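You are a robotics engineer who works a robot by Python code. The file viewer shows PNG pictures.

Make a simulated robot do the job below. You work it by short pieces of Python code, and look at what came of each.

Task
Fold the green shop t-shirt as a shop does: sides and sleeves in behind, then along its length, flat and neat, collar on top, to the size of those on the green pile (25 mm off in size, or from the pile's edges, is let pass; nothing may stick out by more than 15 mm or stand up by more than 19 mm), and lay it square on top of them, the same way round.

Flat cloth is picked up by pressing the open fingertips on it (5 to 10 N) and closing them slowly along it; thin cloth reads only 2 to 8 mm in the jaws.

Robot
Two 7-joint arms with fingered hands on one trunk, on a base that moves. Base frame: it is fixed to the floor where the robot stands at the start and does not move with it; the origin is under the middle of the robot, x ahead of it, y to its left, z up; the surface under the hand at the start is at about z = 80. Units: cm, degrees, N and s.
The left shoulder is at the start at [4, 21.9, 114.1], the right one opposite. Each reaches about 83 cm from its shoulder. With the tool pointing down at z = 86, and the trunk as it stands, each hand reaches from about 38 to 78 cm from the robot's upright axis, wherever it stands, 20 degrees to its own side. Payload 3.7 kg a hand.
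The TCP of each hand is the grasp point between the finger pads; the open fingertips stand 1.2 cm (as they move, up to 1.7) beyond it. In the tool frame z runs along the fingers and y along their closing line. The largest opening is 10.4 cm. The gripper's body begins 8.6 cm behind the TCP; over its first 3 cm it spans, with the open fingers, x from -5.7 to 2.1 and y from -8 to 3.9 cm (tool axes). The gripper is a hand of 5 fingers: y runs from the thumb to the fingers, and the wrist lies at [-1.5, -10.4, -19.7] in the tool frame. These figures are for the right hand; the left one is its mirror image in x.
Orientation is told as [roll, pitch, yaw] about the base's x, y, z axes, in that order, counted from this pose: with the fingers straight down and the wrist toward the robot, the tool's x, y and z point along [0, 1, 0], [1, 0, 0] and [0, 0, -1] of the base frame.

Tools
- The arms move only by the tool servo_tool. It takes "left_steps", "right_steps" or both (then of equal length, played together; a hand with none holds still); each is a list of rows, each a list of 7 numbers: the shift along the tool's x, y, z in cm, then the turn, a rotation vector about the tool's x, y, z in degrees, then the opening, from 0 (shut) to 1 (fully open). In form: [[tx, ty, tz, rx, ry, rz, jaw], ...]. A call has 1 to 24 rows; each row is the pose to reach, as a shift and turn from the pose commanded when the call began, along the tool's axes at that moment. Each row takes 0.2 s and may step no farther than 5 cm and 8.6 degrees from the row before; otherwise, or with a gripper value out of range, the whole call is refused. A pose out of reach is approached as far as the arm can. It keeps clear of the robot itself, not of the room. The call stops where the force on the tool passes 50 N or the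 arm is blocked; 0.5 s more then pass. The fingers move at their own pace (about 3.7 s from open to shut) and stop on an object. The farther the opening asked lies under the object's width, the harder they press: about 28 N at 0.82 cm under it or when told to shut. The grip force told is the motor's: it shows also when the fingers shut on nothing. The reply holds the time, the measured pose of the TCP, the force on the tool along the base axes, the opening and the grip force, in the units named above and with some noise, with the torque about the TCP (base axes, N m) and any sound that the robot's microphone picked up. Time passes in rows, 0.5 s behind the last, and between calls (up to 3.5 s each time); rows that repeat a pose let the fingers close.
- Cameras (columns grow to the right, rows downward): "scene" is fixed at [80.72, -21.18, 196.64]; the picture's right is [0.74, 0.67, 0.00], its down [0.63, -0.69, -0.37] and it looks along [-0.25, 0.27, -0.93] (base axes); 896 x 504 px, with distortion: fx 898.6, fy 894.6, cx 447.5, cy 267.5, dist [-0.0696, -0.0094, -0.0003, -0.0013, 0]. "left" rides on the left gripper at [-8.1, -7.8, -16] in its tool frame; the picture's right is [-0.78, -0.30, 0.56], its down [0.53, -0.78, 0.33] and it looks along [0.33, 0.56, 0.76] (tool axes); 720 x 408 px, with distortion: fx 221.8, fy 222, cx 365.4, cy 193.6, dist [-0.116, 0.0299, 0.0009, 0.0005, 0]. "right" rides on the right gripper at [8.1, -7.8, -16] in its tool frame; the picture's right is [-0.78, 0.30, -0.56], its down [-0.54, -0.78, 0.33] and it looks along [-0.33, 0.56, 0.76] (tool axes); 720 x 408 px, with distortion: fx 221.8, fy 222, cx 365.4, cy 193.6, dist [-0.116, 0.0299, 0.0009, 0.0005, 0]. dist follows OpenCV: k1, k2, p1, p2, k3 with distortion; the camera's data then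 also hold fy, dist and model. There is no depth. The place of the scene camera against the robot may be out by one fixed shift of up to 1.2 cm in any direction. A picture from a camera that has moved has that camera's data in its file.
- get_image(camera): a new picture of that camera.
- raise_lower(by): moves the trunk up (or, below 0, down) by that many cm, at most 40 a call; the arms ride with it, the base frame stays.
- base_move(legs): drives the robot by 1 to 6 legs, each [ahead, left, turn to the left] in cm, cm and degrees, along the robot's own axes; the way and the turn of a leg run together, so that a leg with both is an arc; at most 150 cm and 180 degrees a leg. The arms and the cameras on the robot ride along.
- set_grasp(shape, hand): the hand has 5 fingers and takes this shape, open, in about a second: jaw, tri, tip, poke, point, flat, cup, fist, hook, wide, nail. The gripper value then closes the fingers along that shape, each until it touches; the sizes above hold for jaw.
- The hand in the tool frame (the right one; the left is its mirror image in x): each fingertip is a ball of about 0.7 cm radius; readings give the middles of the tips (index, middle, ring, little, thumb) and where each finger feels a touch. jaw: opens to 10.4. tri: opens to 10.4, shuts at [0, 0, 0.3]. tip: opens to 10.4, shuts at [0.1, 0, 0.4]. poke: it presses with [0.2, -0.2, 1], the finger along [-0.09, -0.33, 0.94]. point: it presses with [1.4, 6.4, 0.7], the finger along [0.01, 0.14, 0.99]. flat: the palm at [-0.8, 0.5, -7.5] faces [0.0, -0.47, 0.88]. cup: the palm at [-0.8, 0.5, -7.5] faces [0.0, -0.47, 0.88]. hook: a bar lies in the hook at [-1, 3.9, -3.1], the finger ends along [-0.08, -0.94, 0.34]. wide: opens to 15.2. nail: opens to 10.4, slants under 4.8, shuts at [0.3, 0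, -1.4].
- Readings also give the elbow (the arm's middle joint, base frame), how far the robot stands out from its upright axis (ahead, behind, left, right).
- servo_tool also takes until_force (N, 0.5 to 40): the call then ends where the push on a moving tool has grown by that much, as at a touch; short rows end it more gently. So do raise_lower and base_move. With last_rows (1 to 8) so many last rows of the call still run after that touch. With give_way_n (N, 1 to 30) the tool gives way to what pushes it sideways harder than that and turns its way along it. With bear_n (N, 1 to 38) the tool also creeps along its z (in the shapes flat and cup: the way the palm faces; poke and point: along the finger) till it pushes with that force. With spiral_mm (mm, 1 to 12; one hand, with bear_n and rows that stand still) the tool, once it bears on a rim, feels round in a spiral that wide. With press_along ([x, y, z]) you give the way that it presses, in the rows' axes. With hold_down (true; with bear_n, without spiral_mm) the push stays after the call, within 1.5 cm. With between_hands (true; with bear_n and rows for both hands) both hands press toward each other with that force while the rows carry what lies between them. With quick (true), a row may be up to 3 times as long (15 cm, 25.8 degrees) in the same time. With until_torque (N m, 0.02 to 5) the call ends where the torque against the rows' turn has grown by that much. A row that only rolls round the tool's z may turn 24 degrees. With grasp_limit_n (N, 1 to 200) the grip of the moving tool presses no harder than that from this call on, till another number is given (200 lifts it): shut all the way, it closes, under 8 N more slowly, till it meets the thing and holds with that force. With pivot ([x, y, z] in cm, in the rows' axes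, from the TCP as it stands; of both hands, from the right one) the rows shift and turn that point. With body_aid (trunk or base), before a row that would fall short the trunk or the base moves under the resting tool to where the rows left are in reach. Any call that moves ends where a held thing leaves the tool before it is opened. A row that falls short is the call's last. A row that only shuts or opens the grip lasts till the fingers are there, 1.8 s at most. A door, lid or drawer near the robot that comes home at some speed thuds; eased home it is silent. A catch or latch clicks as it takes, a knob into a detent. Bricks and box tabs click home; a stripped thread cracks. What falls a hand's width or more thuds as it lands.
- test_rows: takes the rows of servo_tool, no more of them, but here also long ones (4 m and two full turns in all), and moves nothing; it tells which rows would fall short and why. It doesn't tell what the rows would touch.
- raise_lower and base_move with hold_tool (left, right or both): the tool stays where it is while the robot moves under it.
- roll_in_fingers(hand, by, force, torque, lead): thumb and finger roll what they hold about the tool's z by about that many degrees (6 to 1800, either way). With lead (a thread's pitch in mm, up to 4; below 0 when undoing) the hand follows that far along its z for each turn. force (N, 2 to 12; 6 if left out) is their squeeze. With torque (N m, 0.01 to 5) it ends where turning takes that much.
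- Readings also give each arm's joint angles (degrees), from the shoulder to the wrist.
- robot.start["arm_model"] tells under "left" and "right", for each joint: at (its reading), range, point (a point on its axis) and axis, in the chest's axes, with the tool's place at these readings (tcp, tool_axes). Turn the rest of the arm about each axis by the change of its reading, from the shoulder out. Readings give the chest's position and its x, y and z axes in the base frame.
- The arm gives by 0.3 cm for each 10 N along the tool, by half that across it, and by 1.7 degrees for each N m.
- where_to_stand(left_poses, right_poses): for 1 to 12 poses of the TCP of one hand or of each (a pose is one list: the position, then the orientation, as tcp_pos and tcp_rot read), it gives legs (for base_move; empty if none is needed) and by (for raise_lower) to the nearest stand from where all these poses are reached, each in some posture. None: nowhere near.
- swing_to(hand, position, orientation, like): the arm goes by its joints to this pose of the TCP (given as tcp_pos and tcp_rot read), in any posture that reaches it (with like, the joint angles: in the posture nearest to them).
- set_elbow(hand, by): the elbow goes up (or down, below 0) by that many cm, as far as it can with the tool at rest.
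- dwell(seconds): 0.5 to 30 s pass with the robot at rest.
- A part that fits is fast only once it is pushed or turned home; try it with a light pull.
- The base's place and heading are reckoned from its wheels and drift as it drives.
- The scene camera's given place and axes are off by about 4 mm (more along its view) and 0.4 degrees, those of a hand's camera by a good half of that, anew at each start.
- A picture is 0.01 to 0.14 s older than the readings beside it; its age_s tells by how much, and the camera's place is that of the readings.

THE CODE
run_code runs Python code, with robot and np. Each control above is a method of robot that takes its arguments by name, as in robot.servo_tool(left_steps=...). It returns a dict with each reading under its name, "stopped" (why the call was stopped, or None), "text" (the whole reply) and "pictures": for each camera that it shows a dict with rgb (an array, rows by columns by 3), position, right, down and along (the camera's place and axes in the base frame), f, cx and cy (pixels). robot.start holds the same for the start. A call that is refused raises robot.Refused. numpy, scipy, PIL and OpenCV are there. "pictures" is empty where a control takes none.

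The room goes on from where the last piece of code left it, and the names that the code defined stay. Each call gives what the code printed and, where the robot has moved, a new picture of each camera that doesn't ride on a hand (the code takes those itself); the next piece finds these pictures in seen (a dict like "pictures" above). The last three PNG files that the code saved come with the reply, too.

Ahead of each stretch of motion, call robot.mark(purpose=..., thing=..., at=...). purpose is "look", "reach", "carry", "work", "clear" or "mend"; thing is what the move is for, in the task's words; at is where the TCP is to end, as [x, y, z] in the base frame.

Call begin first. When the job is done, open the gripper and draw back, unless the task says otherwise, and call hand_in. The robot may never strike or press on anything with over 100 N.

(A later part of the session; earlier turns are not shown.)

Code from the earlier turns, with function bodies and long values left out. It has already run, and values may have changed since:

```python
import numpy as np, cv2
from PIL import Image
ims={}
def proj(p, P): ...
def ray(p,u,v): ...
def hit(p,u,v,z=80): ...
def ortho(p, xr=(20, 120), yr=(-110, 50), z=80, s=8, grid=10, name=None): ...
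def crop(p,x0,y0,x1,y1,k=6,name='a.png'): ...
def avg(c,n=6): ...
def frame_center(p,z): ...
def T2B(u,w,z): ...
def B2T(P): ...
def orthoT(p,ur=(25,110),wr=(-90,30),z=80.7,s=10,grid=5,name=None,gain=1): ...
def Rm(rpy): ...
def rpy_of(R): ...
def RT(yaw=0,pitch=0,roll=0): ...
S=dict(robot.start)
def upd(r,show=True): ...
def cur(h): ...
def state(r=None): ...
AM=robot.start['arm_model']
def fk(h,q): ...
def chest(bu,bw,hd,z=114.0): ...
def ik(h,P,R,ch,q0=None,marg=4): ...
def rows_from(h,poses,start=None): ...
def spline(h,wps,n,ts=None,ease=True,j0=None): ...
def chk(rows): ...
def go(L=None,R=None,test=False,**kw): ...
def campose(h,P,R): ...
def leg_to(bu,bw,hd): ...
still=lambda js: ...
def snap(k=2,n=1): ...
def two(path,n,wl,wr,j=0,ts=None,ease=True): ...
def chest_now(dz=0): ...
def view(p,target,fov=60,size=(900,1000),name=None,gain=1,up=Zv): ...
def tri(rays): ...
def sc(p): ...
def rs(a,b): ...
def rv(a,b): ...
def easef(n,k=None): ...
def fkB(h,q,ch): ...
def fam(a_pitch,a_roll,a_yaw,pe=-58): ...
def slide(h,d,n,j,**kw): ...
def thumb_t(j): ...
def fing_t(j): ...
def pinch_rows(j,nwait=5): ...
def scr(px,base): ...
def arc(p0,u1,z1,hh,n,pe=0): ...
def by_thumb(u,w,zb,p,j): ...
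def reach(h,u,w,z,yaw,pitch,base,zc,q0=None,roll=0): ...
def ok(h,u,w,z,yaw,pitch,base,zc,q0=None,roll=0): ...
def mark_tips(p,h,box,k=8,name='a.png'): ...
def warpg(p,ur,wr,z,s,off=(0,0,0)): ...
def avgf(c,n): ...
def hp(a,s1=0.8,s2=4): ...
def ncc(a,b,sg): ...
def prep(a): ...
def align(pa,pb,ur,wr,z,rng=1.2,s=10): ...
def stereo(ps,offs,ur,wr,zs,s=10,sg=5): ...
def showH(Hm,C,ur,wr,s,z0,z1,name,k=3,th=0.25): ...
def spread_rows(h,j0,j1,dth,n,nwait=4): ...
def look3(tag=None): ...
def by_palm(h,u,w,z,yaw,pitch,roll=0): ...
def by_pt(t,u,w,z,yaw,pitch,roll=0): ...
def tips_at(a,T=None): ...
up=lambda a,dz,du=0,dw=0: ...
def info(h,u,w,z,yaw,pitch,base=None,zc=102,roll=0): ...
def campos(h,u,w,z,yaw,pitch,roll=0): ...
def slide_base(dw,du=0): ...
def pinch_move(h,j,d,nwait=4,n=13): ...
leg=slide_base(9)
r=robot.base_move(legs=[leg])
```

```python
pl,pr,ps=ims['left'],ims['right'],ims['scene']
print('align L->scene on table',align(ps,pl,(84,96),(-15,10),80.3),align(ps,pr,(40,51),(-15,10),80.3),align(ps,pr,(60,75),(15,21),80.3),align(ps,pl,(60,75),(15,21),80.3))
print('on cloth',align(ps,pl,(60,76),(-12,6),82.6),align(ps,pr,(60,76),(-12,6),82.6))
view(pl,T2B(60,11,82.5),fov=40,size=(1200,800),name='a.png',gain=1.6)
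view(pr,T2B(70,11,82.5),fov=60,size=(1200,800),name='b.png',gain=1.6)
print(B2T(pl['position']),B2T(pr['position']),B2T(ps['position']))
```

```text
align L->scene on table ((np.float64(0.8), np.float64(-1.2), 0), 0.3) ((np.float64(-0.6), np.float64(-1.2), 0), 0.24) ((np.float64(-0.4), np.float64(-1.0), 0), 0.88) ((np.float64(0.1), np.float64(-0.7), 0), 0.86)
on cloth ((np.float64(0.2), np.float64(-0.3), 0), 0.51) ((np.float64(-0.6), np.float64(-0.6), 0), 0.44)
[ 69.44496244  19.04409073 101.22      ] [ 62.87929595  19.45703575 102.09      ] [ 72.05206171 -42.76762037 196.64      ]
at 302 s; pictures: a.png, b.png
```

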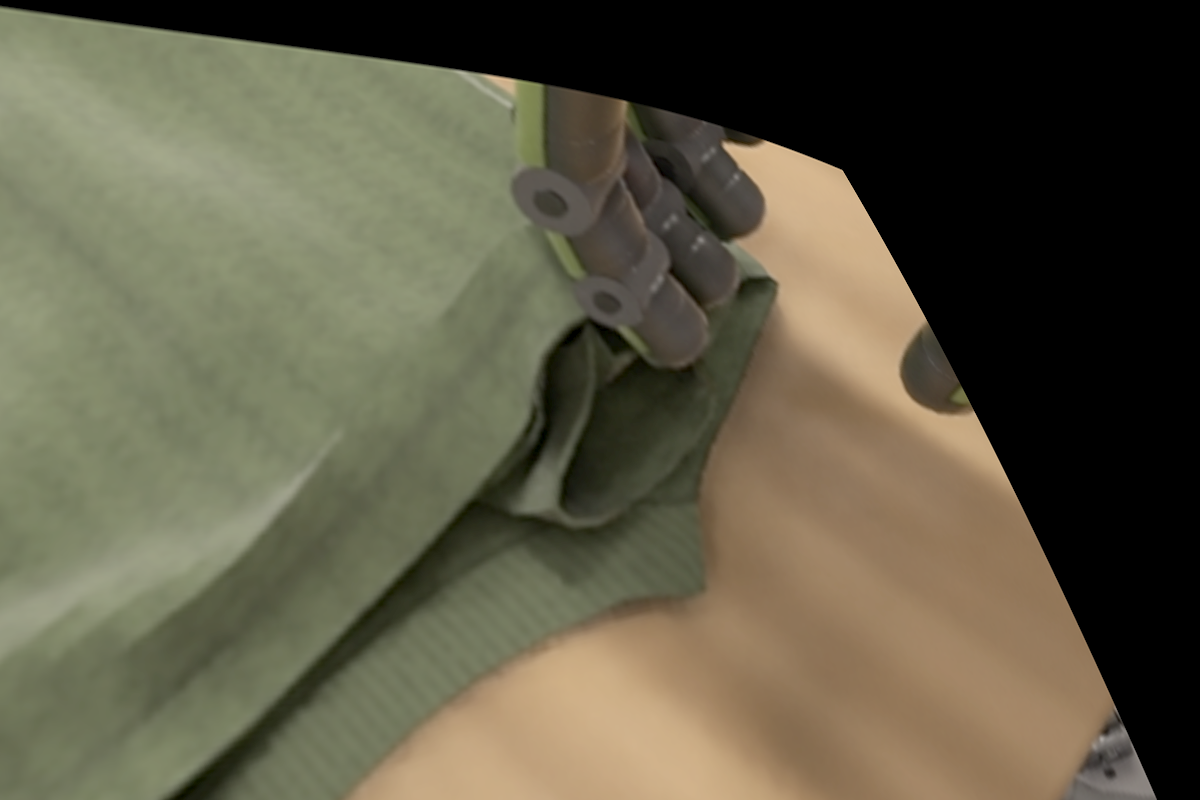

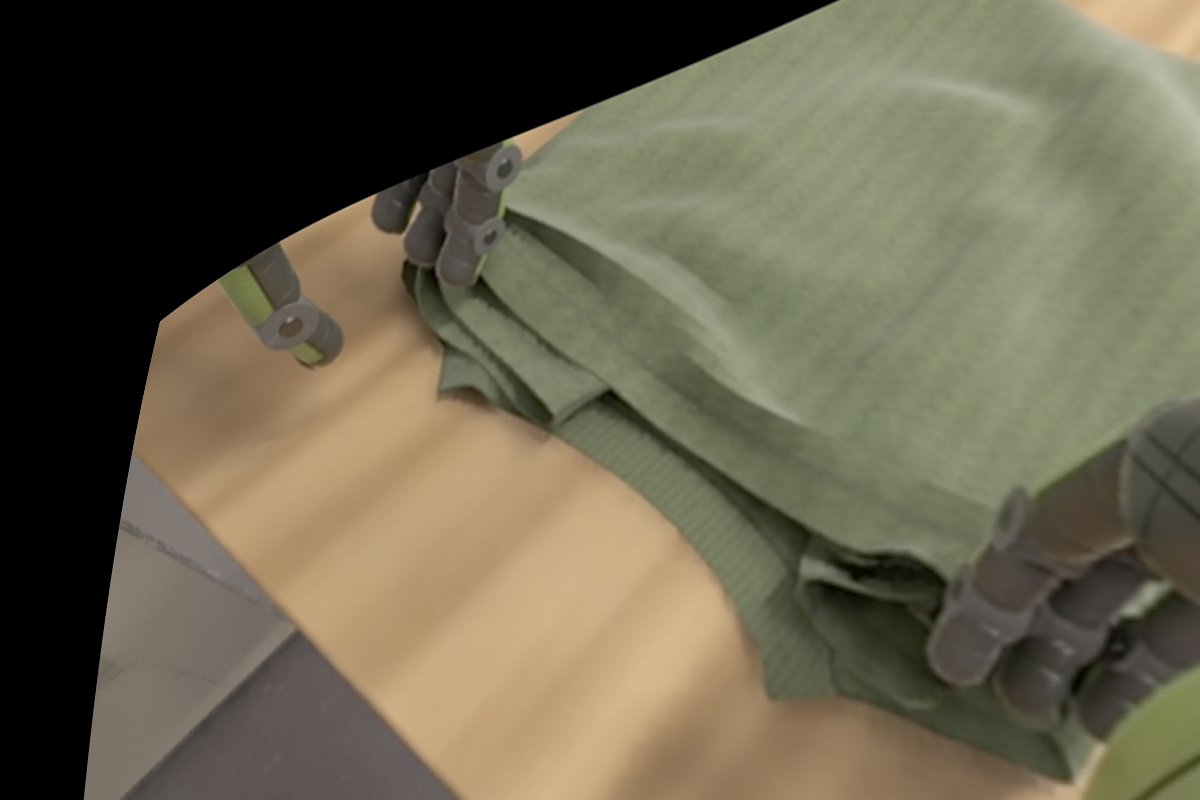

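```python
o1=(0.1,-0.7,0);o2=(-0.5,-0.9,0)
ur,wr=(50,84),(-22,17)
zs=np.arange(80,86.5,0.1)
Hm,C=stereo([ps,pl,pr],[(0,0,0),o1,o2],ur,wr,zs,sg=6)
showH(Hm,C,ur,wr,10,80,85.5,'a.png',k=3,th=0.2)
Hm2,C2=stereo([pl,pr],[o1,o2],ur,wr,zs,sg=6)
showH(Hm2,C2,ur,wr,10,80,85.5,'b.png',k=3,th=0.3)
```

```text
at 302 s; pictures: a.png, b.png
```

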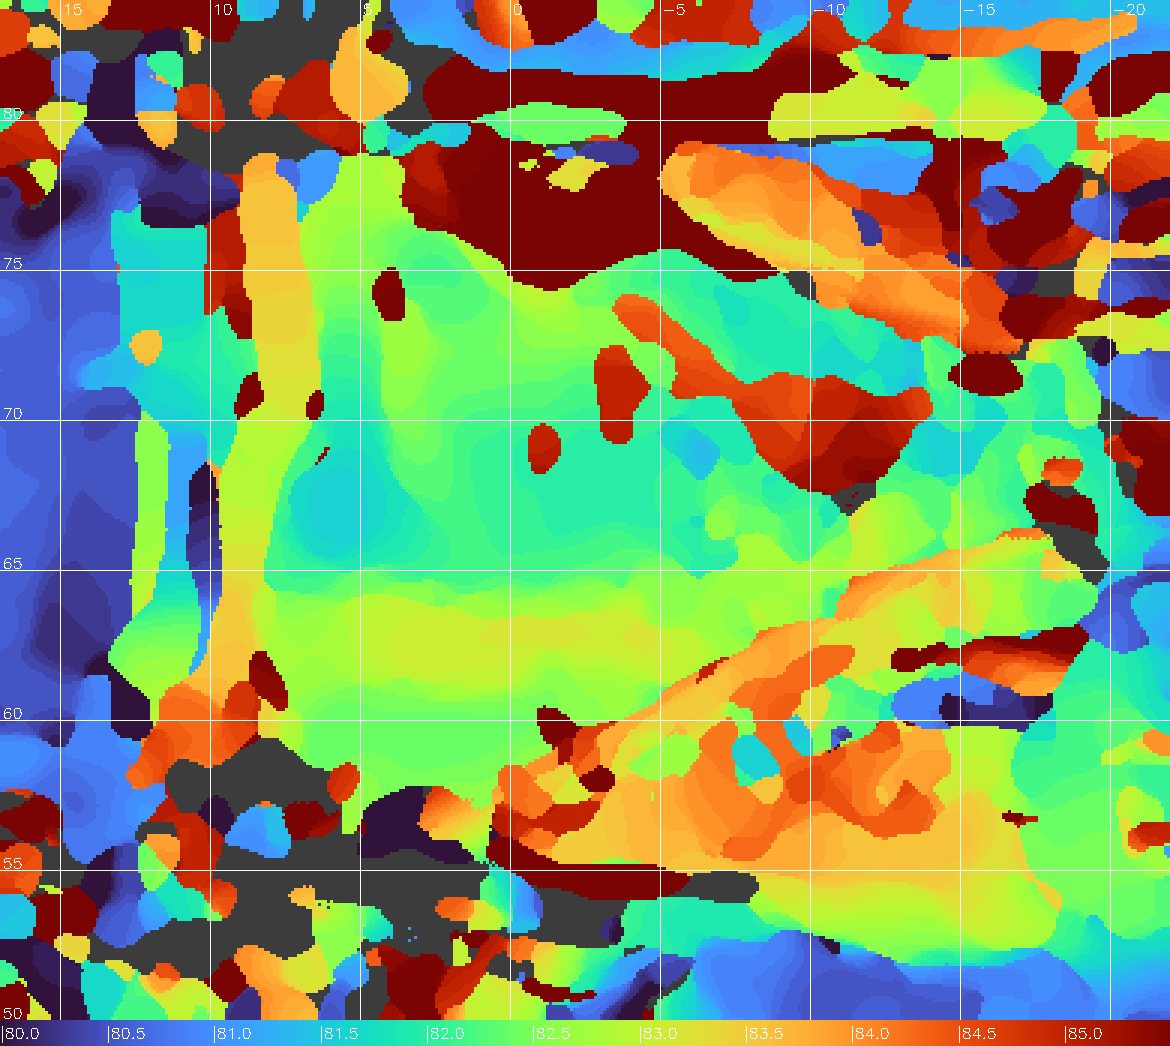

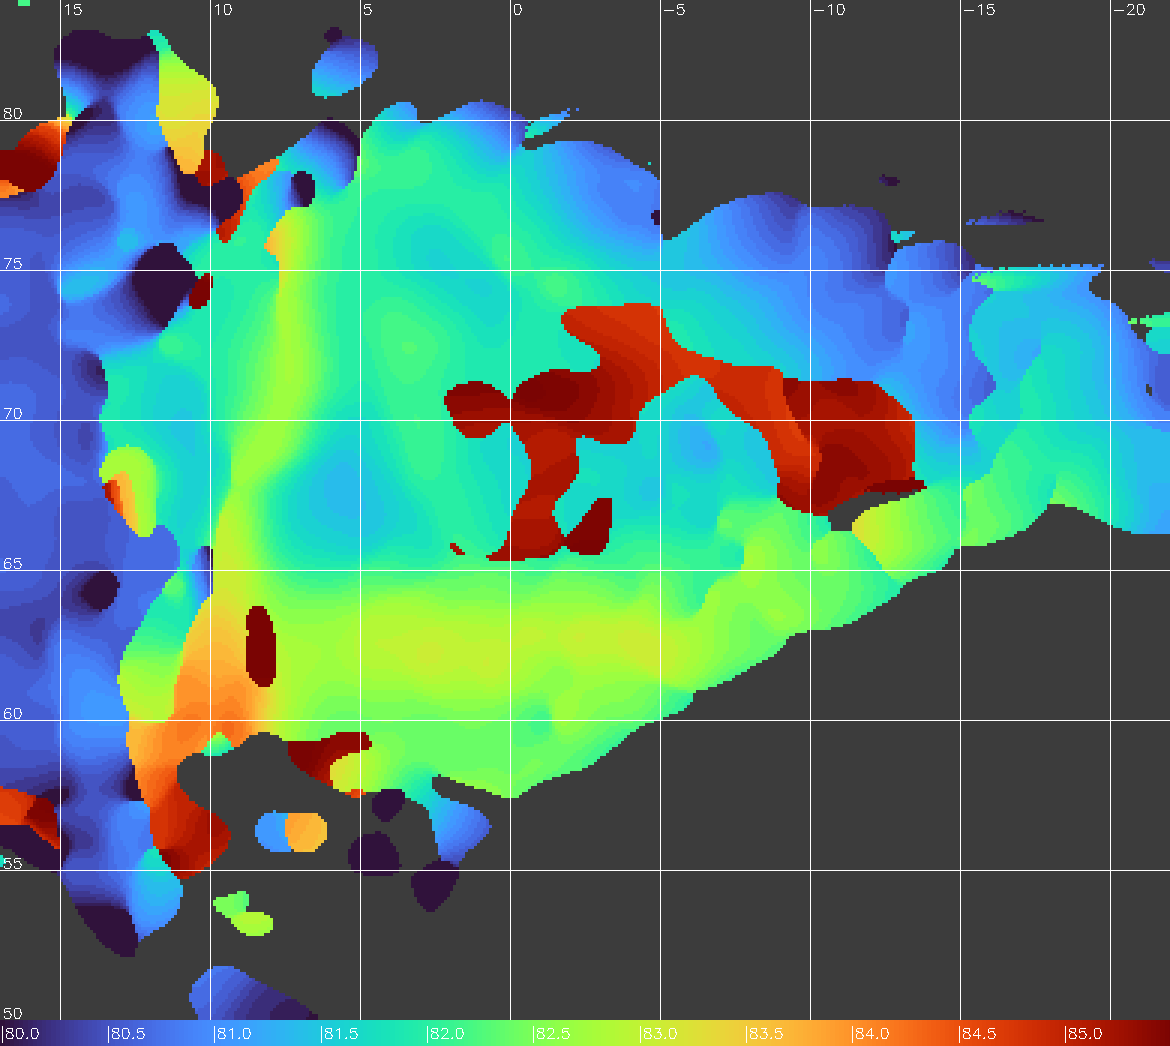

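```python
am=robot.start['arm_model']
for h in('left','right'):
    print(h,[j['range'] for j in am[h]['joints']] if 'joints' in am[h] else am[h])
for px in[(830,95),(790,230),(866,275),(455,105)]:
    print(px,B2T(hit(ims['scene'],*px,z=0)).round(1),B2T(hit(ims['scene'],*px,z=80.3)).round(1))
print(S['stands out'],S['left_elbow'],S['right_elbow'],S['trunk travel left (down, up)'])
```

```text
left {'at': [72.03, 47.88, -43.76, 108.88, 58.23, -99.92, 43.59], 'range': [[-66.0, 170.0], [-23.0, 147.0], [-147.0, 147.0], [2.0, 144.0], [-164.0, 164.0], [-115.0, 115.0], [-172.0, 172.0]], 'point': [[3.74, 15.04, 0.07], [3.74, 21.89, 0.07], [9.81, 28.95, -1.88], [25.41, 44.49, -5.38], [31.43, 39.24, -0.1], [40.69, 25.72, 11.21], [44.0, 25.7, 6.82]], 'axis': [[0.0, -1.0, -0.0002], [0.3063, -0.0002, 0.9519], [-0.6384, -0.7418, 0.2053], [0.2981, -0.4843, -0.8226], [-0.4648, 0.679, -0.5682], [-0.5518, -0.724, -0.4139], [-0.602, 0.0024, 0.7985]], 'slides': [False, False, False, False, False, False, False], 'tcp': [51.13, 24.17, -8.51], 'tool_axes': [[0.0018, 1.0, -0.0016], [1.0, -0.0018, 0.0002], [0.0002, -0.0016, -1.0]]}
right {'at': [87.12, 44.82, -60.29, 109.22, -116.26, 97.67, -124.76], 'range': [[-66.0, 170.0], [-23.0, 147.0], [-147.0, 147.0], [2.0, 144.0], [-164.0, 164.0], [-115.0, 115.0], [-172.0, 172.0]], 'point': [[3.74, -15.08, 0.06], [3.74, -21.93, 0.06], [10.48, -28.64, -0.26], [27.49, -43.06, -0.09], [32.68, -36.36, 4.38], [39.97, -20.16, 13.36], [43.33, -20.15, 9.0]], 'axis': [[0.0, -1.0, -0.0002], [-0.048, 0.0002, -0.9988], [0.7086, -0.7048, -0.0342], [-0.3072, -0.3517, 0.8842], [0.3666, 0.8137, 0.4511], [-0.6516, 0.5706, -0.4998], [0.6092, 0.0012, -0.793]], 'slides': [False, False, False, False, False, False, False], 'tcp': [50.6, -18.63, -6.26], 'tool_axes': [[-0.0003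, 1.0, 0.0012], [1.0, 0.0003, 0.0093], [0.0093, 0.0012, -1.0]]}
(830, 95) [107.1 113.4   0. ] [92.8 49.6 80.3]
(790, 230) [109.   71.6   0. ] [93.9 24.9 80.3]
(866, 275) [129.4  68.4   0. ] [106.   23.   80.3]
(455, 105) [21.  67.8  0. ] [41.8 22.7 80.3]
[69.0, 41.0, 47.0, 29.0] [43.19, 55.5, 99.9] [31.52, 7.29, 108.11] [-26.4, 20.7]
at 302 s; pictures: none, as the robot has not moved
```

```python
B=(10.4,23.8,-33.6)
print('press',info('left',77.5,7.8,83,-88,8,B,102.7),info('right',56.7,7.7,83,-76,12,B,102.7,2))
for base,zc in [((10.4,39.8,-33.6),102.7),((10.4,39.8,-33.6),92),((20,54,-40),102.7),((20,54,-40),95),((25,58,-45),102.7),((30,62,-55),102.7),((35,66,-60),102.7),((35,66,-60),112)]:
    print(base,zc)
    for p in(-65,-50):
        print('  p',p,'L',info('left',78,23.7,81.5,-90,p,base,zc),' R',info('right',56.5,23.7,81.5,-85,p,base,zc))
    print('  hang L',info('left',78,12,zc+12,-90,-15,base,zc),' R',info('right',56.5,12,zc+12,-85,-15,base,zc))
```

```text
press [83, 29, -66, 45, 90, -77, -42] e0.00 el[57, 35, 100] d57.9 [99, -11, -99, 70, -100, 96, -56] e0.00 el[32, -7, 107] d52.2
(10.4, 39.8, -33.6) 102.7
  p -65 L [45, 27, -12, 40, 132, -71, -99] e0.00 el[52, 55, 84] d58.7  R [96, -19, -121, 83, -139, 111, -49] e13.61 el[33, 13, 105] d48.5
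  p -50 L [47, 33, -23, 51, 124, -62, -84] e0.00 el[53, 58, 86] d56.8  R [98, -19, -116, 82, -128, 111, -43] e10.36 el[33, 13, 106] d48.7
  hang L [113, 8, -59, 8, 100, -77, -50] e3.78 el[52, 42, 116] d61.1  R [134, -19, -110, 38, -93, 111, -90] e0.39 el[27, 17, 123] d59.0
(10.4, 39.8, -33.6) 92
  p -65 L [47, 32, -12, 57, 128, -63, -81] e0.00 el[53, 57, 75] d55.5  R [118, -19, -117, 90, -123, 111, -49] e12.54 el[31, 15, 105] d45.9
  p -50 L [55, 39, -26, 61, 121, -60, -69] e0.00 el[55, 60, 79] d54.6  R [117, -19, -113, 86, -114, 111, -46] e9.54 el[31, 15, 105] d47.4
  hang L [113, 8, -59, 8, 100, -77, -50] e3.78 el[52, 42, 106] d61.1  R [134, -19, -110, 38, -93, 111, -90] e0.39 el[27, 17, 112] d59.0
(20, 54, -40) 102.7
  p -65 L [31, 19, -8, 69, 119, -48, -89] e0.00 el[57, 65, 78] d52.5  R [108, -19, -136, 97, -120, 111, -29] e8.10 el[39, 25, 111] d43.5
  p -50 L [37, 31, -26, 76, 111, -38, -68] e0.00 el[61, 68, 82] d50.5  R [108, -19, -131, 94, -114, 111, -29] e4.12 el[39, 25, 111] d44.4
  hang L [114, -1, -60, 8, 96, -70, -38] e2.68 el[58, 48, 116] d61.1  R [132, 6, -100, 67, -104, 110, -90] e0.00 el[27, 18, 124] d53.2
(20, 54, -40) 95
  p -65 L [35, 24, -12, 79, 115, -42, -74] e0.00 el[59, 66, 72] d49.7  R [121, -19, -131, 102, -114, 111, -32] e6.95 el[37, 27, 109] d41.6
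  p -50 L [46, 37, -32, 82, 108, -36, -53] e0.00 el[64, 69, 78] d48.6  R [120, -19, -127, 98, -107, 111, -33] e3.15 el[37, 27, 109] d43.2
  hang L [114, -1, -60, 8, 96, -70, -38] e2.68 el[58, 48, 109] d61.1  R [132, 6, -100, 67, -104, 110, -90] e0.00 el[27, 18, 116] d53.2
(25, 58, -45) 102.7
  p -65 L [23, 17, -7, 81, 113, -40, -84] e0.00 el[60, 67, 76] d48.9  R [110, -19, -138, 103, -121, 111, -24] e7.00 el[41, 28, 112] d41.1
  p -50 L [33, 36, -30, 88, 103, -26, -56] e0.00 el[67, 72, 82] d46.8  R [110, -19, -134, 101, -115, 111, -24] e2.85 el[41, 28, 111] d41.8
  hang L [115, -2, -65, 8, 97, -71, -32] e1.24 el[62, 49, 117] d61.1  R [132, 11, -98, 73, -104, 108, -92] e0.00 el[26, 20, 124] d51.4
(30, 62, -55) 102.7
  p -65 L [13, 18, -1, 94, 105, -32, -78] e0.00 el[63, 70, 74] d44.4  R [109, -19, -139, 106, -130, 111, -25] e6.25 el[40, 29, 111] d39.9
  p -50 L [24, 44, -29, 101, 78, -15, -27] e0.00 el[75, 74, 82] d42.1  R [109, -19, -134, 105, -124, 111, -25] e2.12 el[40, 29, 111] d40.4
  hang L [111, 12, -63, 32, 87, -74, -13] e0.00 el[71, 50, 115] d59.7  R [131, 10, -96, 72, -105, 101, -98] e0.00 el[26, 24, 123] d51.8
(35, 66, -60) 102.7
  p -65 L [29, 50, -51, 100, 80, 20, -26] e0.00 el[82, 75, 85] d42.3  R [110, -19, -143, 109, -133, 111, -21] e4.83 el[42, 33, 111] d38.6
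  p -50 L [15, 25, -10, 106, 56, -31, -24] e0.00 el[72, 72, 75] d39.9  R [109, -19, -139, 109, -127, 111, -21] e0.56 el[42, 33, 111] d38.7
  hang L [111, 14, -64, 39, 82, -73, -4] e0.00 el[76, 51, 115] d58.9  R [130, 14, -96, 73, -106, 97, -103] e0.00 el[26, 28, 123] d51.5
(35, 66, -60) 112
  p -65 L [33, 46, -68, 84, 68, 36, -13] e0.00 el[82, 72, 93] d47.9  R [92, -18, -143, 94, -140, 111, -27] e6.53 el[43, 31, 111] d44.6
  p -50 L [23, 43, -43, 94, 93, 4, -45] e0.00 el[80, 75, 91] d44.5  R [93, -18, -143, 97, -136, 111, -23] e1.74 el[43, 31, 112] d43.3
  hang L [111, 14, -64, 39, 82, -73, -4] e0.00 el[76, 51, 124] d58.9  R [130, 14, -96, 73, -106, 97, -103] e0.00 el[26, 28, 132] d51.5
at 302 s; pictures: none, as the robot has not moved
```

```python
rng=np.random.default_rng(0)
def allik(h,u,w,z,yaw,pitch,base,zc,roll=0,n=25):
    rg=np.array(AM[h]['range']);out=[]
    for i in range(n):
        q0=rng.uniform(rg[:,0]+10,rg[:,1]-10)
        q,e,el,d=reach(h,u,w,z,yaw,pitch,base,zc,q0=q0,roll=roll)
        if e<0.1: out.append((q.round().astype(int).tolist(),el.round().astype(int).tolist(),round(d,1)))
    return sorted(out,key=lambda o:(o[0][5]>0,-o[1][2]))
for base,zc in [((20,54,-40),102.7),((35,66,-60),102.7),((50,80,-80),102.7)]:
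    print(base,zc)
    for o in allik('right',56.5,23.7,81.5,-85,-62,base,zc,n=40): print('   ',o)
```

```text
(20, 54, -40) 102.7
    ([29, -15, -65, 78, -84, -111, 72], [27, 32, 77], np.float64(50.0))
    ([29, -15, -65, 78, -84, -111, 72], [27, 32, 77], np.float64(50.0))
    ([29, -15, -65, 78, -84, -111, 72], [27, 32, 77], np.float64(50.0))
    ([29, -15, -65, 78, -84, -111, 72], [27, 32, 77], np.float64(50.0))
    ([29, -15, -65, 78, -84, -111, 72], [27, 32, 77], np.float64(50.0))
    ([29, -15, -65, 78, -84, -111, 72], [27, 32, 77], np.float64(50.0))
    ([29, -15, -65, 78, -84, -111, 72], [27, 32, 77], np.float64(50.0))
    ([29, -15, -65, 78, -84, -111, 72], [27, 32, 77], np.float64(50.0))
    ([21, -19, -57, 78, -95, -102, 72], [26, 36, 76], np.float64(50.0))
    ([21, -19, -57, 78, -95, -102, 72], [26, 36, 76], np.float64(50.0))
    ([21, -19, -57, 78, -95, -102, 72], [26, 36, 76], np.float64(50.0))
    ([25, -17, -61, 78, -89, -107, 72], [27, 34, 76], np.float64(50.0))
    ([21, -19, -57, 78, -95, -102, 72], [26, 36, 76], np.float64(50.0))
    ([21, -19, -57, 78, -95, -102, 72], [26, 36, 76], np.float64(50.0))
    ([21, -19, -57, 78, -95, -102, 72], [26, 36, 76], np.float64(50.0))
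    ([29, -15, -65, 78, 95, 111, -108], [27, 32, 77], np.float64(50.0))
    ([21, -19, -57, 78, 85, 102, -108], [26, 36, 76], np.float64(50.0))
    ([21, -19, -57, 78, 85, 102, -108], [26, 36, 76], np.float64(50.0))
    ([21, -19, -57, 78, 85, 102, -108], [26, 36, 76], np.float64(50.0))
    ([21, -19, -57, 78, 85, 102, -108], [26, 36, 76], np.float64(50.0))
    ([21, -19, -57, 78, 85, 102, -108], [26, 36, 76], np.float64(50.0))
    ([21, -19, -57, 78, 85, 102, -108], [26, 36, 76], np.float64(50.0))
(35, 66, -60) 102.7
    ([39, 7, -82, 103, -64, -111, 76], [27, 33, 78], np.float64(41.2))
    ([39, 7, -82, 103, -64, -111, 76], [27, 33, 78], np.float64(41.2))
    ([39, 7, -82, 103, -64, -111, 76], [27, 33, 78], np.float64(41.2))
    ([39, 7, -82, 103, -64, -111, 76], [27, 33, 78], np.float64(41.2))
    ([32, 5, -76, 103, -69, -105, 73], [26, 36, 76], np.float64(41.2))
    ([33, 6, -76, 103, -69, -105, 73], [26, 36, 76], np.float64(41.2))
    ([22, 2, -66, 103, -79, -93, 70], [25, 41, 74], np.float64(41.2))
    ([21, 1, -65, 103, -80, -92, 70], [25, 41, 73], np.float64(41.2))
    ([19, 0, -63, 103, -81, -90, 69], [25, 43, 73], np.float64(41.2))
    ([-5, -19, -39, 103, -107, -57, 72], [28, 58, 73], np.float64(41.2))
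    ([20, 1, -64, 103, -80, -91, 69], [25, 42, 73], np.float64(41.2))
    ([9, -6, -53, 103, -90, -77, 68], [25, 49, 72], np.float64(41.2))
    ([8, -6, -53, 103, -91, -77, 68], [26, 49, 72], np.float64(41.2))
    ([2, -12, -46, 103, -98, -67, 69], [26, 53, 72], np.float64(41.2))
    ([5, -9, -50, 103, -94, -72, 68], [26, 51, 72], np.float64(41.2))
    ([1, -13, -45, 103, -99, -66, 69], [26, 54, 72], np.float64(41.2))
    ([-1, -15, -43, 103, -102, -63, 70], [27, 55, 72], np.float64(41.2))
    ([12, -4, -56, 103, -88, -81, 68], [25, 47, 72], np.float64(41.2))
    ([13, -3, -57, 103, -86, -83, 68], [25, 46, 72], np.float64(41.2))
    ([9, -6, -53, 103, -91, -77, 68], [25, 49, 72], np.float64(41.1))
    ([1, -13, -45, 103, -99, -66, 69], [26, 54, 72], np.float64(41.2))
    ([39, 7, -82, 103, 116, 111, -104], [27, 33, 78], np.float64(41.2))
    ([34, 6, -78, 103, 112, 106, -106], [26, 35, 77], np.float64(41.2))
    ([27, 4, -71, 103, 106, 99, -109], [26, 38, 75], np.float64(41.2))
    ([-5, -19, -39, 103, 73, 57, -108], [28, 58, 73], np.float64(41.2))
    ([-5, -19, -39, 103, 73, 57, -108], [28, 58, 73], np.float64(41.2))
    ([-5, -19, -39, 103, 73, 57, -108], [28, 58, 73], np.float64(41.2))
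    ([-5, -19, -39, 103, 73, 57, -108], [28, 58, 73], np.float64(41.2))
    ([0, -13, -45, 103, 81, 65, -111], [27, 54, 72], np.float64(41.2))
    ([5, -9, -49, 103, 86, 72, -111], [26, 51, 72], np.float64(41.2))
    ([12, -4, -56, 103, 92, 81, -112], [25, 47, 72], np.float64(41.2))
(50, 80, -80) 102.7
    ([97, -1, -143, 103, 3, -108, 143], [36, 41, 105], np.float64(41.3))
    ([86, 10, -128, 103, -14, -106, 126], [31, 40, 100], np.float64(41.3))
    ([41, 20, -74, 103, -53, -78, 86], [24, 50, 80], np.float64(41.3))
    ([35, 18, -67, 103, -57, -73, 82], [25, 53, 78], np.float64(41.3))
    ([31, 16, -62, 103, -60, -69, 80], [25, 54, 77], np.float64(41.3))
    ([26, 13, -56, 103, -62, -64, 77], [26, 56, 75], np.float64(41.3))
    ([20, 8, -48, 103, -66, -57, 73], [28, 59, 74], np.float64(41.3))
    ([2, -19, -20, 103, -81, -23, 57], [41, 71, 73], np.float64(41.3))
    ([2, -19, -20, 103, -80, -23, 57], [41, 71, 73], np.float64(41.3))
    ([17, 5, -44, 103, -68, -53, 71], [30, 61, 73], np.float64(41.3))
    ([19, 7, -46, 103, -67, -55, 72], [29, 60, 73], np.float64(41.3))
    ([2, -19, -20, 103, -80, -23, 57], [41, 71, 73], np.float64(41.3))
    ([38, 19, -71, 103, 125, 76, -96], [24, 51, 79], np.float64(41.3))
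    ([32, 16, -64, 103, 121, 70, -99], [25, 54, 77], np.float64(41.3))
    ([28, 14, -58, 103, 118, 66, -102], [26, 56, 76], np.float64(41.3))
    ([25, 12, -55, 103, 117, 63, -104], [27, 57, 75], np.float64(41.3))
    ([23, 11, -52, 103, 116, 61, -105], [27, 58, 74], np.float64(41.3))
    ([4, -15, -23, 103, 101, 27, -121], [39, 70, 73], np.float64(41.3))
    ([2, -19, -20, 103, 99, 23, -123], [40, 71, 73], np.float64(41.3))
    ([3, -16, -22, 103, 100, 25, -121], [39, 70, 73], np.float64(41.3))
    ([2, -19, -20, 103, 99, 23, -123], [41, 71, 73], np.float64(41.3))
    ([17, 6, -44, 103, 112, 53, -109], [29, 61, 73], np.float64(41.3))
    ([9, -5, -32, 103, 106, 39, -116], [34, 66, 72], np.float64(41.3))
at 302 s; pictures: none, as the robot has not moved
```

```python
qR=np.array(S['right_joint angles']);qL=np.array(S['left_joint angles'])
for base in [(10.4,39.8,-33.6),(10.4,39.8,-45),(15,48,-50),(20,54,-55),(28,62,-65),(40,72,-80)]:
    for zc in(102.7,92):
        s=''
        for yaw in(-80,-65,-50):
            best=None
            for p in(-70,-65,-60,-55,-50,-45,-40):
                q,e,el,d=reach('right',56.5,23.7,81.5,yaw,p,base,zc,q0=qR)
                if e<0.05: best=(p,q.round().astype(int).tolist(),el.round().astype(int).tolist());break
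            s+='\n     yaw %d %s'%(yaw,best)
        print(base,zc,'L',info('left',78,23.7,81.5,-85,-60,base,zc),s)
```

```text
(10.4, 39.8, -33.6) 102.7 L [39, 29, -11, 54, 126, -60, -91] e0.00 el[51, 58, 83] d56.2 
     yaw -80 None
     yaw -65 None
     yaw -50 None
(10.4, 39.8, -33.6) 92 L [45, 35, -14, 67, 122, -54, -73] e0.00 el[53, 59, 75] d53.2 
     yaw -80 None
     yaw -65 None
     yaw -50 (-40, [111, -19, -109, 94, -133, 110, -55], [32, 14, 102])
(10.4, 39.8, -45) 102.7 L [23, 35, 10, 67, 121, -60, -84] e0.00 el[50, 57, 80] d53.1 
     yaw -80 None
     yaw -65 None
     yaw -50 None
(10.4, 39.8, -45) 92 L [28, 41, 10, 78, 115, -57, -66] e0.00 el[53, 58, 72] d49.9 
     yaw -80 None
     yaw -65 None
     yaw -50 None
(15, 48, -50) 102.7 L [17, 30, 12, 80, 112, -50, -78] e0.00 el[53, 62, 77] d49.3 
     yaw -80 None
     yaw -65 None
     yaw -50 (-40, [93, -19, -116, 96, -157, 105, -57], [29, 16, 103])
(15, 48, -50) 92 L [22, 40, 7, 90, 108, -44, -58] e0.00 el[57, 64, 70] d45.9 
     yaw -80 None
     yaw -65 None
     yaw -50 (-50, [106, -19, -111, 102, -154, 110, -58], [29, 17, 100])
(20, 54, -55) 102.7 L [11, 26, 12, 91, 104, -41, -72] e0.00 el[56, 65, 75] d45.6 
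     yaw -80 None
     yaw -65 None
     yaw -50 (-45, [104, -19, -129, 106, -154, 101, -41], [31, 21, 109])
(20, 54, -55) 92 L [17, 38, 7, 101, 95, -36, -46] e0.00 el[62, 67, 69] d42.0 
     yaw -80 None
     yaw -65 (-40, [118, -19, -112, 101, -129, 104, -50], [30, 23, 105])
     yaw -50 (-60, [114, -19, -124, 111, -156, 111, -43], [30, 22, 103])
(28, 62, -65) 102.7 L [35, 71, -63, 104, 93, 31, -25] e0.00 el[80, 73, 94] d40.6 
     yaw -80 (-40, [98, -19, -121, 96, -142, 111, -45], [33, 27, 106])
     yaw -65 (-50, [102, -19, -132, 106, -155, 108, -38], [33, 27, 108])
     yaw -50 (-45, [114, -18, -140, 115, -160, 90, -28], [32, 28, 114])
(28, 62, -65) 92 L [56, 80, -72, 115, 118, 24, -39] e0.00 el[80, 75, 88] d36.4 
     yaw -80 (-45, [117, -19, -116, 102, -130, 109, -47], [32, 30, 105])
     yaw -65 (-55, [121, -18, -125, 113, -145, 106, -38], [31, 30, 106])
     yaw -50 (-60, [126, -18, -136, 121, -160, 100, -26], [31, 31, 108])
(40, 72, -80) 102.7 L [34, 70, -67, 115, 122, 49, -57] e0.00 el[92, 69, 93] d36.1 
     yaw -80 (-55, [103, -19, -139, 102, -158, 105, -34], [36, 37, 108])
     yaw -65 (-40, [118, -14, -143, 112, -160, 77, -28], [33, 38, 116])
     yaw -50 None
(40, 72, -80) 92 L [60, 78, -78, 126, 144, 47, -68] e0.00 el[94, 70, 88] d31.3 
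     yaw -80 (-65, [117, -19, -135, 109, -154, 109, -34], [35, 40, 104])
     yaw -65 (-55, [131, -15, -141, 119, -160, 87, -23], [33, 42, 111])
     yaw -50 None
at 302 s; pictures: none, as the robot has not moved
```

```python
def armpts(h,q,base,zc):
    ch=chest(*base,z=zc);p,r,pts=fk(h,q)
    return [B2T(ch[0]+ch[1]@x) for x in pts]+[B2T(ch[0]+ch[1]@p)],ch[1]@r
def tabdist(P):
    d=np.array([max(35-P[0],0,P[0]-106),max(P[1]-22.8,0,-90.5-P[1]),max(P[2]-80.4,0)])
    return np.linalg.norm(d)
def clear(h,q,base,zc):
    pts,_=armpts(h,q,base,zc)
    seg=[pts[1],pts[3],pts[4],pts[5],pts[6]]
    return min(tabdist(a+(b-a)*t) for a,b in zip(seg[:-1],seg[1:]) for t in np.linspace(0,1,12))
qA=np.array([22,-2,-62,90,-85,-92,70.])
for base in [(10.4,39.8,-33.6),(14,48,-33.6),(18,54,-38),(22,58,-45),(26,60,-50)]:
    for zc in(102.7,96):
        s=''
        for yaw in(-85,-70,-55):
            for p in(-65,-55):
                q,e,el,d=reach('right',56.5,23.7,81.5,yaw,p,base,zc,q0=qA)
                s+='\n     yaw %d p %d %s e%.1f el%s cl%.1f'%(yaw,p,q.round().astype(int).tolist(),e,el.round().astype(int).tolist(),clear('right',q,base,zc))
        print(base,zc,'L',info('left',78,23.7,81.5,-88,-60,base,zc),s)
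```

```text
(10.4, 39.8, -33.6) 102.7 L [43, 29, -13, 49, 128, -64, -93] e0.00 el[52, 57, 84] d57.2 
     yaw -85 p -65 [35, -19, -77, 70, -77, -111, 77] e7.5 el[23, 20, 79] cl5.7
     yaw -85 p -55 [35, -19, -74, 75, -70, -111, 77] e7.7 el[23, 20, 79] cl5.5
     yaw -70 p -65 [38, -19, -82, 70, -69, -111, 80] e3.4 el[24, 19, 80] cl5.0
     yaw -70 p -55 [38, -19, -78, 76, -63, -111, 78] e3.6 el[24, 19, 80] cl4.9
     yaw -55 p -65 [30, -19, -75, 74, -78, -98, 79] e0.0 el[21, 21, 78] cl7.5
     yaw -55 p -55 [34, -19, -76, 79, -65, -103, 75] e0.0 el[23, 20, 79] cl6.3
(10.4, 39.8, -33.6) 96 L [45, 33, -14, 58, 125, -60, -81] e0.00 el[52, 58, 78] d55.2 
     yaw -85 p -65 [39, -19, -76, 76, -78, -111, 67] e7.6 el[25, 19, 74] cl4.1
     yaw -85 p -55 [39, -19, -72, 81, -72, -111, 68] e8.3 el[24, 19, 74] cl4.2
     yaw -70 p -65 [43, -19, -79, 78, -70, -111, 70] e3.6 el[25, 18, 75] cl3.7
     yaw -70 p -55 [42, -19, -75, 83, -64, -111, 68] e4.2 el[25, 18, 75] cl3.7
     yaw -55 p -65 [40, -19, -78, 82, -71, -104, 70] e0.0 el[25, 19, 74] cl4.8
     yaw -55 p -55 [46, -19, -78, 86, -56, -111, 69] e0.2 el[27, 18, 76] cl3.1
(14, 48, -33.6) 102.7 L [42, 22, -16, 55, 122, -54, -90] e0.00 el[54, 61, 82] d56.0 
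     yaw -85 p -65 [31, -19, -65, 68, -85, -111, 76] e2.3 el[26, 29, 78] cl9.6
     yaw -85 p -55 [31, -19, -62, 74, -79, -111, 73] e2.6 el[26, 28, 78] cl9.6
     yaw -70 p -65 [25, -17, -63, 76, -89, -100, 75] e0.0 el[23, 29, 76] cl11.3
     yaw -70 p -55 [24, -19, -59, 82, -83, -99, 70] e0.0 el[23, 30, 76] cl12.1
     yaw -55 p -65 [22, -6, -66, 92, -83, -88, 74] e0.0 el[19, 25, 74] cl10.4
     yaw -55 p -55 [22, -9, -62, 97, -75, -88, 66] e0.0 el[19, 26, 74] cl10.8
(14, 48, -33.6) 96 L [45, 25, -18, 64, 119, -50, -78] e0.00 el[55, 63, 77] d53.9 
     yaw -85 p -65 [36, -19, -64, 76, -86, -111, 65] e2.3 el[27, 27, 73] cl8.1
     yaw -85 p -55 [36, -19, -61, 82, -80, -111, 63] e3.2 el[27, 27, 73] cl8.1
     yaw -70 p -65 [29, -18, -61, 85, -89, -99, 64] e0.0 el[24, 29, 71] cl10.6
     yaw -70 p -55 [33, -19, -61, 88, -78, -105, 60] e0.0 el[26, 28, 72] cl9.3
     yaw -55 p -65 [26, -9, -63, 100, -80, -88, 62] e0.0 el[21, 25, 69] cl9.5
     yaw -55 p -55 [26, -12, -59, 103, -73, -91, 55] e0.0 el[22, 26, 69] cl10.0
(18, 54, -38) 102.7 L [36, 20, -15, 66, 117, -45, -85] e0.00 el[57, 65, 80] d53.4 
     yaw -85 p -65 [27, -18, -59, 72, -91, -106, 75] e0.0 el[26, 34, 77] cl13.8
     yaw -85 p -55 [28, -19, -57, 77, -84, -107, 71] e0.0 el[27, 34, 77] cl13.8
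     yaw -70 p -65 [23, -8, -63, 89, -87, -95, 73] e0.0 el[22, 31, 74] cl12.9
     yaw -70 p -55 [22, -10, -59, 93, -80, -95, 67] e0.0 el[22, 32, 75] cl13.7
     yaw -55 p -65 [21, 3, -65, 101, -79, -83, 74] e0.0 el[18, 27, 73] cl11.7
     yaw -55 p -55 [21, 0, -61, 106, -70, -85, 65] e0.0 el[19, 28, 73] cl12.0
(18, 54, -38) 96 L [40, 25, -19, 74, 113, -40, -72] e0.00 el[59, 66, 75] d51.2 
     yaw -85 p -65 [31, -19, -58, 81, -92, -105, 63] e0.0 el[28, 34, 71] cl12.8
     yaw -85 p -55 [35, -19, -58, 84, -81, -111, 60] e0.2 el[29, 33, 73] cl11.3
     yaw -70 p -65 [26, -10, -61, 96, -85, -94, 61] e0.0 el[24, 31, 69] cl12.1
     yaw -70 p -55 [26, -14, -57, 100, -79, -96, 55] e0.0 el[25, 32, 69] cl12.9
     yaw -55 p -65 [25, 0, -62, 109, -75, -84, 62] e0.0 el[20, 27, 68] cl10.7
     yaw -55 p -55 [26, -4, -58, 113, -66, -88, 53] e0.0 el[22, 28, 68] cl10.9
(22, 58, -45) 102.7 L [28, 23, -12, 79, 111, -37, -78] e0.00 el[60, 68, 78] d49.7 
     yaw -85 p -65 [24, -14, -61, 80, -90, -101, 74] e0.0 el[26, 36, 75] cl15.8
     yaw -85 p -55 [24, -16, -57, 85, -84, -101, 68] e0.0 el[26, 38, 76] cl16.6
     yaw -70 p -65 [21, -3, -64, 95, -84, -90, 73] e0.0 el[21, 33, 74] cl14.6
     yaw -70 p -55 [21, -6, -60, 100, -76, -90, 65] e0.0 el[22, 35, 74] cl15.3
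     yaw -55 p -65 [21, 8, -66, 106, -76, -78, 75] e0.0 el[17, 29, 74] cl13.1
     yaw -55 p -55 [21, 5, -62, 111, -65, -80, 65] e0.0 el[18, 30, 73] cl13.3
(22, 58, -45) 96 L [33, 30, -18, 86, 106, -31, -62] e0.00 el[63, 70, 74] d47.4 
     yaw -85 p -65 [28, -15, -60, 88, -90, -100, 62] e0.0 el[27, 36, 70] cl14.9
     yaw -85 p -55 [28, -19, -55, 91, -84, -101, 57] e0.0 el[28, 37, 71] cl15.8
     yaw -70 p -65 [25, -6, -62, 103, -81, -90, 61] e0.0 el[23, 33, 68] cl13.8
     yaw -70 p -55 [25, -10, -58, 106, -74, -92, 54] e0.0 el[25, 34, 69] cl14.4
     yaw -55 p -65 [25, 5, -63, 114, -70, -80, 62] e0.0 el[19, 29, 68] cl12.1
     yaw -55 p -55 [26, 1, -59, 118, -59, -85, 53] e0.0 el[21, 30, 68] cl12.0
(26, 60, -50) 102.7 L [20, 25, -10, 90, 105, -29, -71] e0.00 el[63, 70, 76] d46.2 
     yaw -85 p -65 [22, -10, -63, 88, -89, -98, 72] e0.0 el[25, 38, 74] cl16.9
     yaw -85 p -55 [21, -12, -60, 92, -83, -98, 66] e0.0 el[26, 39, 75] cl17.7
     yaw -70 p -65 [20, 1, -66, 101, -82, -87, 72] e0.0 el[21, 35, 73] cl15.6
     yaw -70 p -55 [19, -2, -62, 106, -73, -88, 64] e0.0 el[22, 36, 73] cl16.1
     yaw -55 p -65 [20, 12, -67, 111, -74, -75, 75] e0.0 el[16, 31, 74] cl13.9
     yaw -55 p -55 [20, 10, -63, 116, -61, -78, 65] e0.0 el[17, 31, 73] cl13.9
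(26, 60, -50) 96 L [28, 37, -21, 97, 99, -20, -51] e0.00 el[69, 72, 74] d43.6 
     yaw -85 p -65 [25, -12, -62, 95, -89, -97, 60] e0.0 el[27, 37, 69] cl16.0
     yaw -85 p -55 [25, -16, -58, 99, -82, -99, 55] e0.0 el[29, 39, 69] cl16.9
     yaw -70 p -65 [24, -2, -64, 109, -79, -87, 60] e0.0 el[23, 34, 67] cl14.6
     yaw -70 p -55 [24, -6, -60, 112, -70, -91, 52] e0.0 el[25, 35, 68] cl15.1
     yaw -55 p -65 [25, 9, -64, 119, -67, -78, 63] e0.0 el[19, 30, 68] cl12.8
     yaw -55 p -55 [26, 5, -60, 123, -55, -83, 53] e0.0 el[21, 31, 68] cl12.6
at 302 s; pictures: none, as the robot has not moved
```

```python
a=orthoT(ims['left'],(48,86),(-2,28),z=80.3,s=22,grid=2,gain=1.25)
b=orthoT(ims['right'],(48,86),(-2,28),z=80.5,s=22,grid=2,gain=1.25)
Image.fromarray(np.hstack([a,b])).save('a.png')
```

```text
at 302 s; pictures: a.png
```

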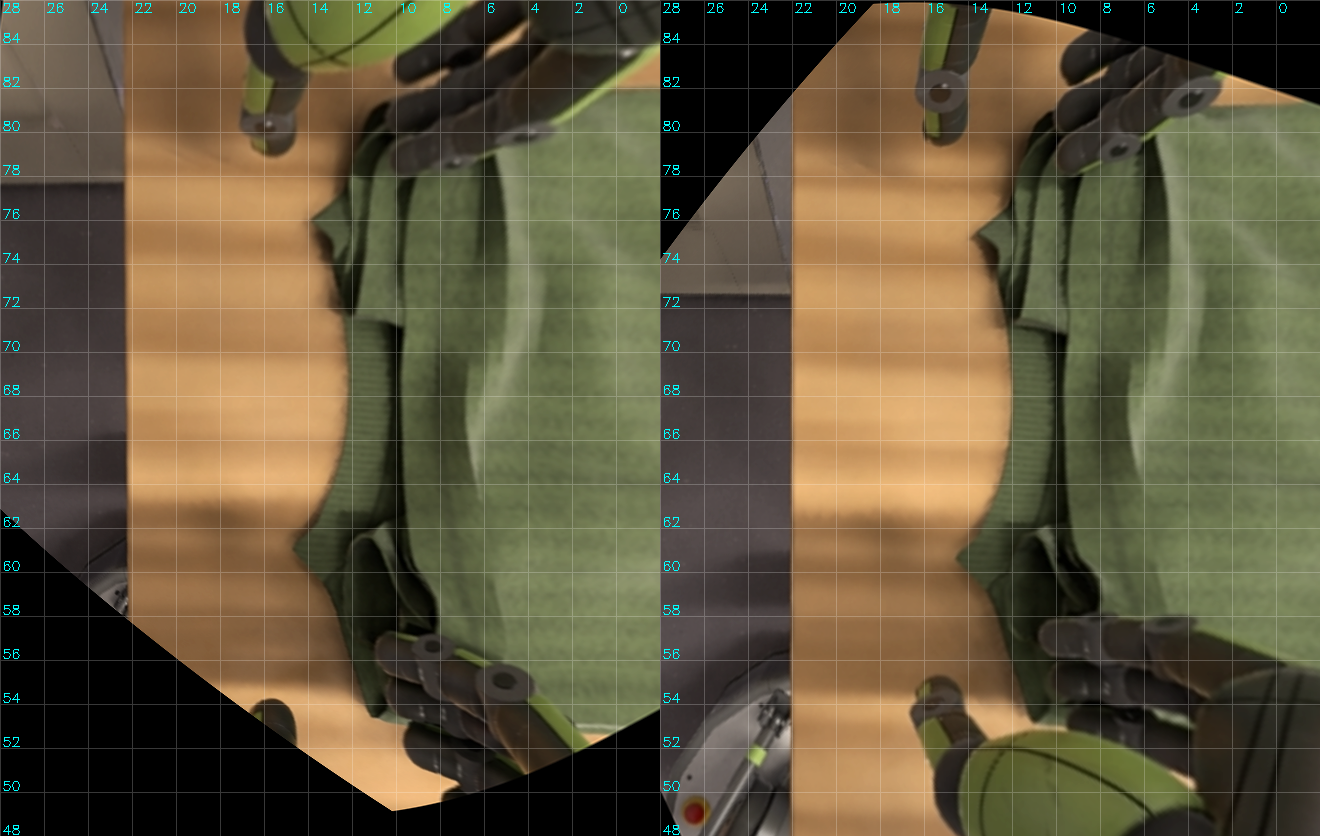

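```python
Lw=[[77.3,12.5,86.2,-88,4,0,0.3],[76.9,7.0,86.0,-88,-5,0,0.18],[76.7,5.4,83.9,-88,-7,0,0.15]]
Rw=[[56.8,12.5,86.8,-77,8,1,0.3],[57.2,7.0,86.4,-78,0,0,0.18],[57.3,5.4,84.0,-78,-3,0,0.15]]
L=spline('left',Lw,11,ts=[0.27,0.68,1]);Rr=spline('right',Rw,11,ts=[0.27,0.68,1])
go(L,Rr,test=True)
print(info('left',76.7,5.4,82.5,-88,-7,B,102.7),info('right',57.3,5.4,82.5,-78,-3,B,102.7),info('right',57.3,10.4,82.5,-78,-3,B,102.7),info('right',57.3,10.4,82.5,-78,3,B,102.7))
print(campos('left',76.7,5.4,82.5,-88,-7),campos('right',57.3,5.4,82.5,-78,-3))
for P,R_,j in Rr: print(B2T(P).round(1),B2T(P+R_@np.array([0.6,0.7+5.15*j,0.4])).round(1))
```

```text
steps [(np.float64(2.03), np.float64(3.14)), (np.float64(2.05), np.float64(2.71))]
every row is in reach
left fingertips at the last pose, as now bent (base frame): [[72.3, 24.4, 83.9], [73.9, 24.9, 83.9], [75.5, 25.5, 84.3], [77.0, 25.9, 85.5], [71.2, 29.6, 83.3]]
right fingertips at the last pose, as now bent (base frame): [[55.1, 19.6, 83.7], [53.6, 18.7, 83.8], [52.1, 17.9, 84.2], [50.9, 17.1, 85.4], [52.1, 23.8, 83.6]]
[75, 34, -60, 55, 96, -66, -43] e0.00 el[57, 39, 97] d55.9 [101, -18, -106, 67, -104, 100, -54] e0.00 el[33, -3, 108] d53.2 [90, -19, -92, 69, -121, 111, -54] e1.50 el[33, -3, 103] d52.7 [90, -19, -90, 65, -118, 109, -56] e0.66 el[33, -3, 103] d53.5
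[68.26669642 14.80317959 97.43015755] [63.42940676 15.52225659 98.0698521 ]
[56.7 13.7 84.8] [57.9 11.5 83.9]
[56.7 13.5 85.5] [57.9 11.4 84.7]
[56.8 13.  86.5] [57.9 11.  85.7]
[56.8 12.1 86.8] [57.9 10.2 86.1]
[57.  10.4 86.7] [58.   8.6 86.2]
[57.1  8.4 86.6] [58.1  6.8 86.1]
[57.2  6.9 86.4] [58.1  5.5 86. ]
[57.3  6.1 85.8] [58.2  4.7 85.4]
[57.3  5.6 84.8] [58.2  4.3 84.5]
[57.3  5.4 84.2] [58.2  4.1 83.9]
[57.3  5.4 84. ] [58.2  4.1 83.7]
at 302 s; pictures: scene
```

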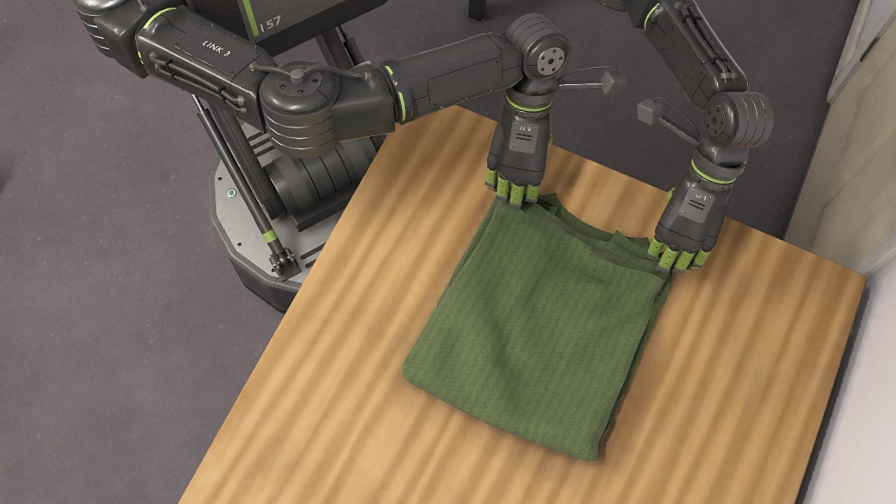

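```python
Rw=[[56.8,12.5,86.8,-76,10,1,0.3],[57.2,7.2,86.4,-76,4,0,0.18],[57.3,5.6,83.9,-76,1,0,0.15]]
Lw[2]=[76.7,5.5,83.8,-88,-5,0,0.15]
L=spline('left',Lw,11,ts=[0.27,0.68,1]);Rr=spline('right',Rw,11,ts=[0.27,0.68,1])
assert robot.test_rows(left_steps=rows_from('left',L),right_steps=rows_from('right',Rr))['text'].startswith('every row')
robot.mark(purpose='reach',thing='green t-shirt: its collar end, to draw it to the table edge',at=[float(x) for x in T2B(76.7,5.5,82.3)])
go(L,Rr)
r=robot.servo_tool(left_steps=still([0.15]*7),right_steps=still([0.15]*7),bear_n=3.5);upd(r)
print(r['text'][-600:])
look3()
orthoT(ims['scene'],(45,90),(-25,28),z=82.5,s=18,name='a.png',gain=1.3)
for c in('left','right'):
    Image.fromarray(np.clip(255*(ims[c]['rgb']/255.)**0.75,0,255).astype(np.uint8)).resize((1440,816),Image.BICUBIC).save(c+'.png')
```

```text
steps [(np.float64(2.03), np.float64(3.44)), (np.float64(1.97), np.float64(2.09))]
t 305.1 stopped None base [3.14, 25.82, -17.0] T [10.4 23.8] chest z 102.74
  left T [76.8   5.47 83.85] r/p/y [  0.1  -4.9 -88.1] F [0.1, -0.2, -0.1] w 1.48 gf 0.0 q [78, 32, -60, 52, 94, -69, -42]
  right T [57.28  5.56 83.91] r/p/y [ -0.2   1.3 -75.8] F [-0.2, -0.2, 0.3] w 1.74 gf 0.0 q [97, -14, -97, 67, -110, 104, -59]
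t 307.0 stopped None base [3.14, 25.82, -17.0] T [10.4 23.8] chest z 102.74
  left T [76.77  5.37 82.83] r/p/y [  0.1  -4.9 -88.1] F [0.2, -0.2, 0.5] w 1.48 gf 0.1 q [76, 32, -60, 52, 94, -68, -43]
  right T [57.31  5.59 83.04] r/p/y [ -0.2   1.2 -75.8] F [-0.2, 0.0, 0.5] w 1.74 gf 0.1 q [97, -14, -98, 67, -111, 103, -59]
[0.61, 1.53, 0.44], [-1.09, 1.48, 0.42], [-2.75, 1.62, 0.01], [-4.14, 1.68, -1.23], [0.08, -1.48, 0.32]]
right_joint angles: [96.6, -14.3, -97.8, 67.3, -110.6, 103.3, -59.0]
right_elbow: [32.0, 4.19, 106.0]
left joints allow a turn about the tool's z of: [20.0, -130.0]
right joints allow a turn about the tool's z of: [20.0, -100.0]
trunk travel left (down, up): [-26.4, 20.7]
robot x, y, heading: [3.14, 25.82, -17.0]
stands out: [72.0, 41.0, 45.0, 28.0]
chest position: [3.27, 25.89, 102.74]
chest axes: [[0.9567, -0.2912, -0.0025], [0.2912, 0.9567, -0.0018], [0.0029, 0.001, 1.0]]
stops so far: 1
at 307 s; pictures: scene, a.png, left.png, right.png
```

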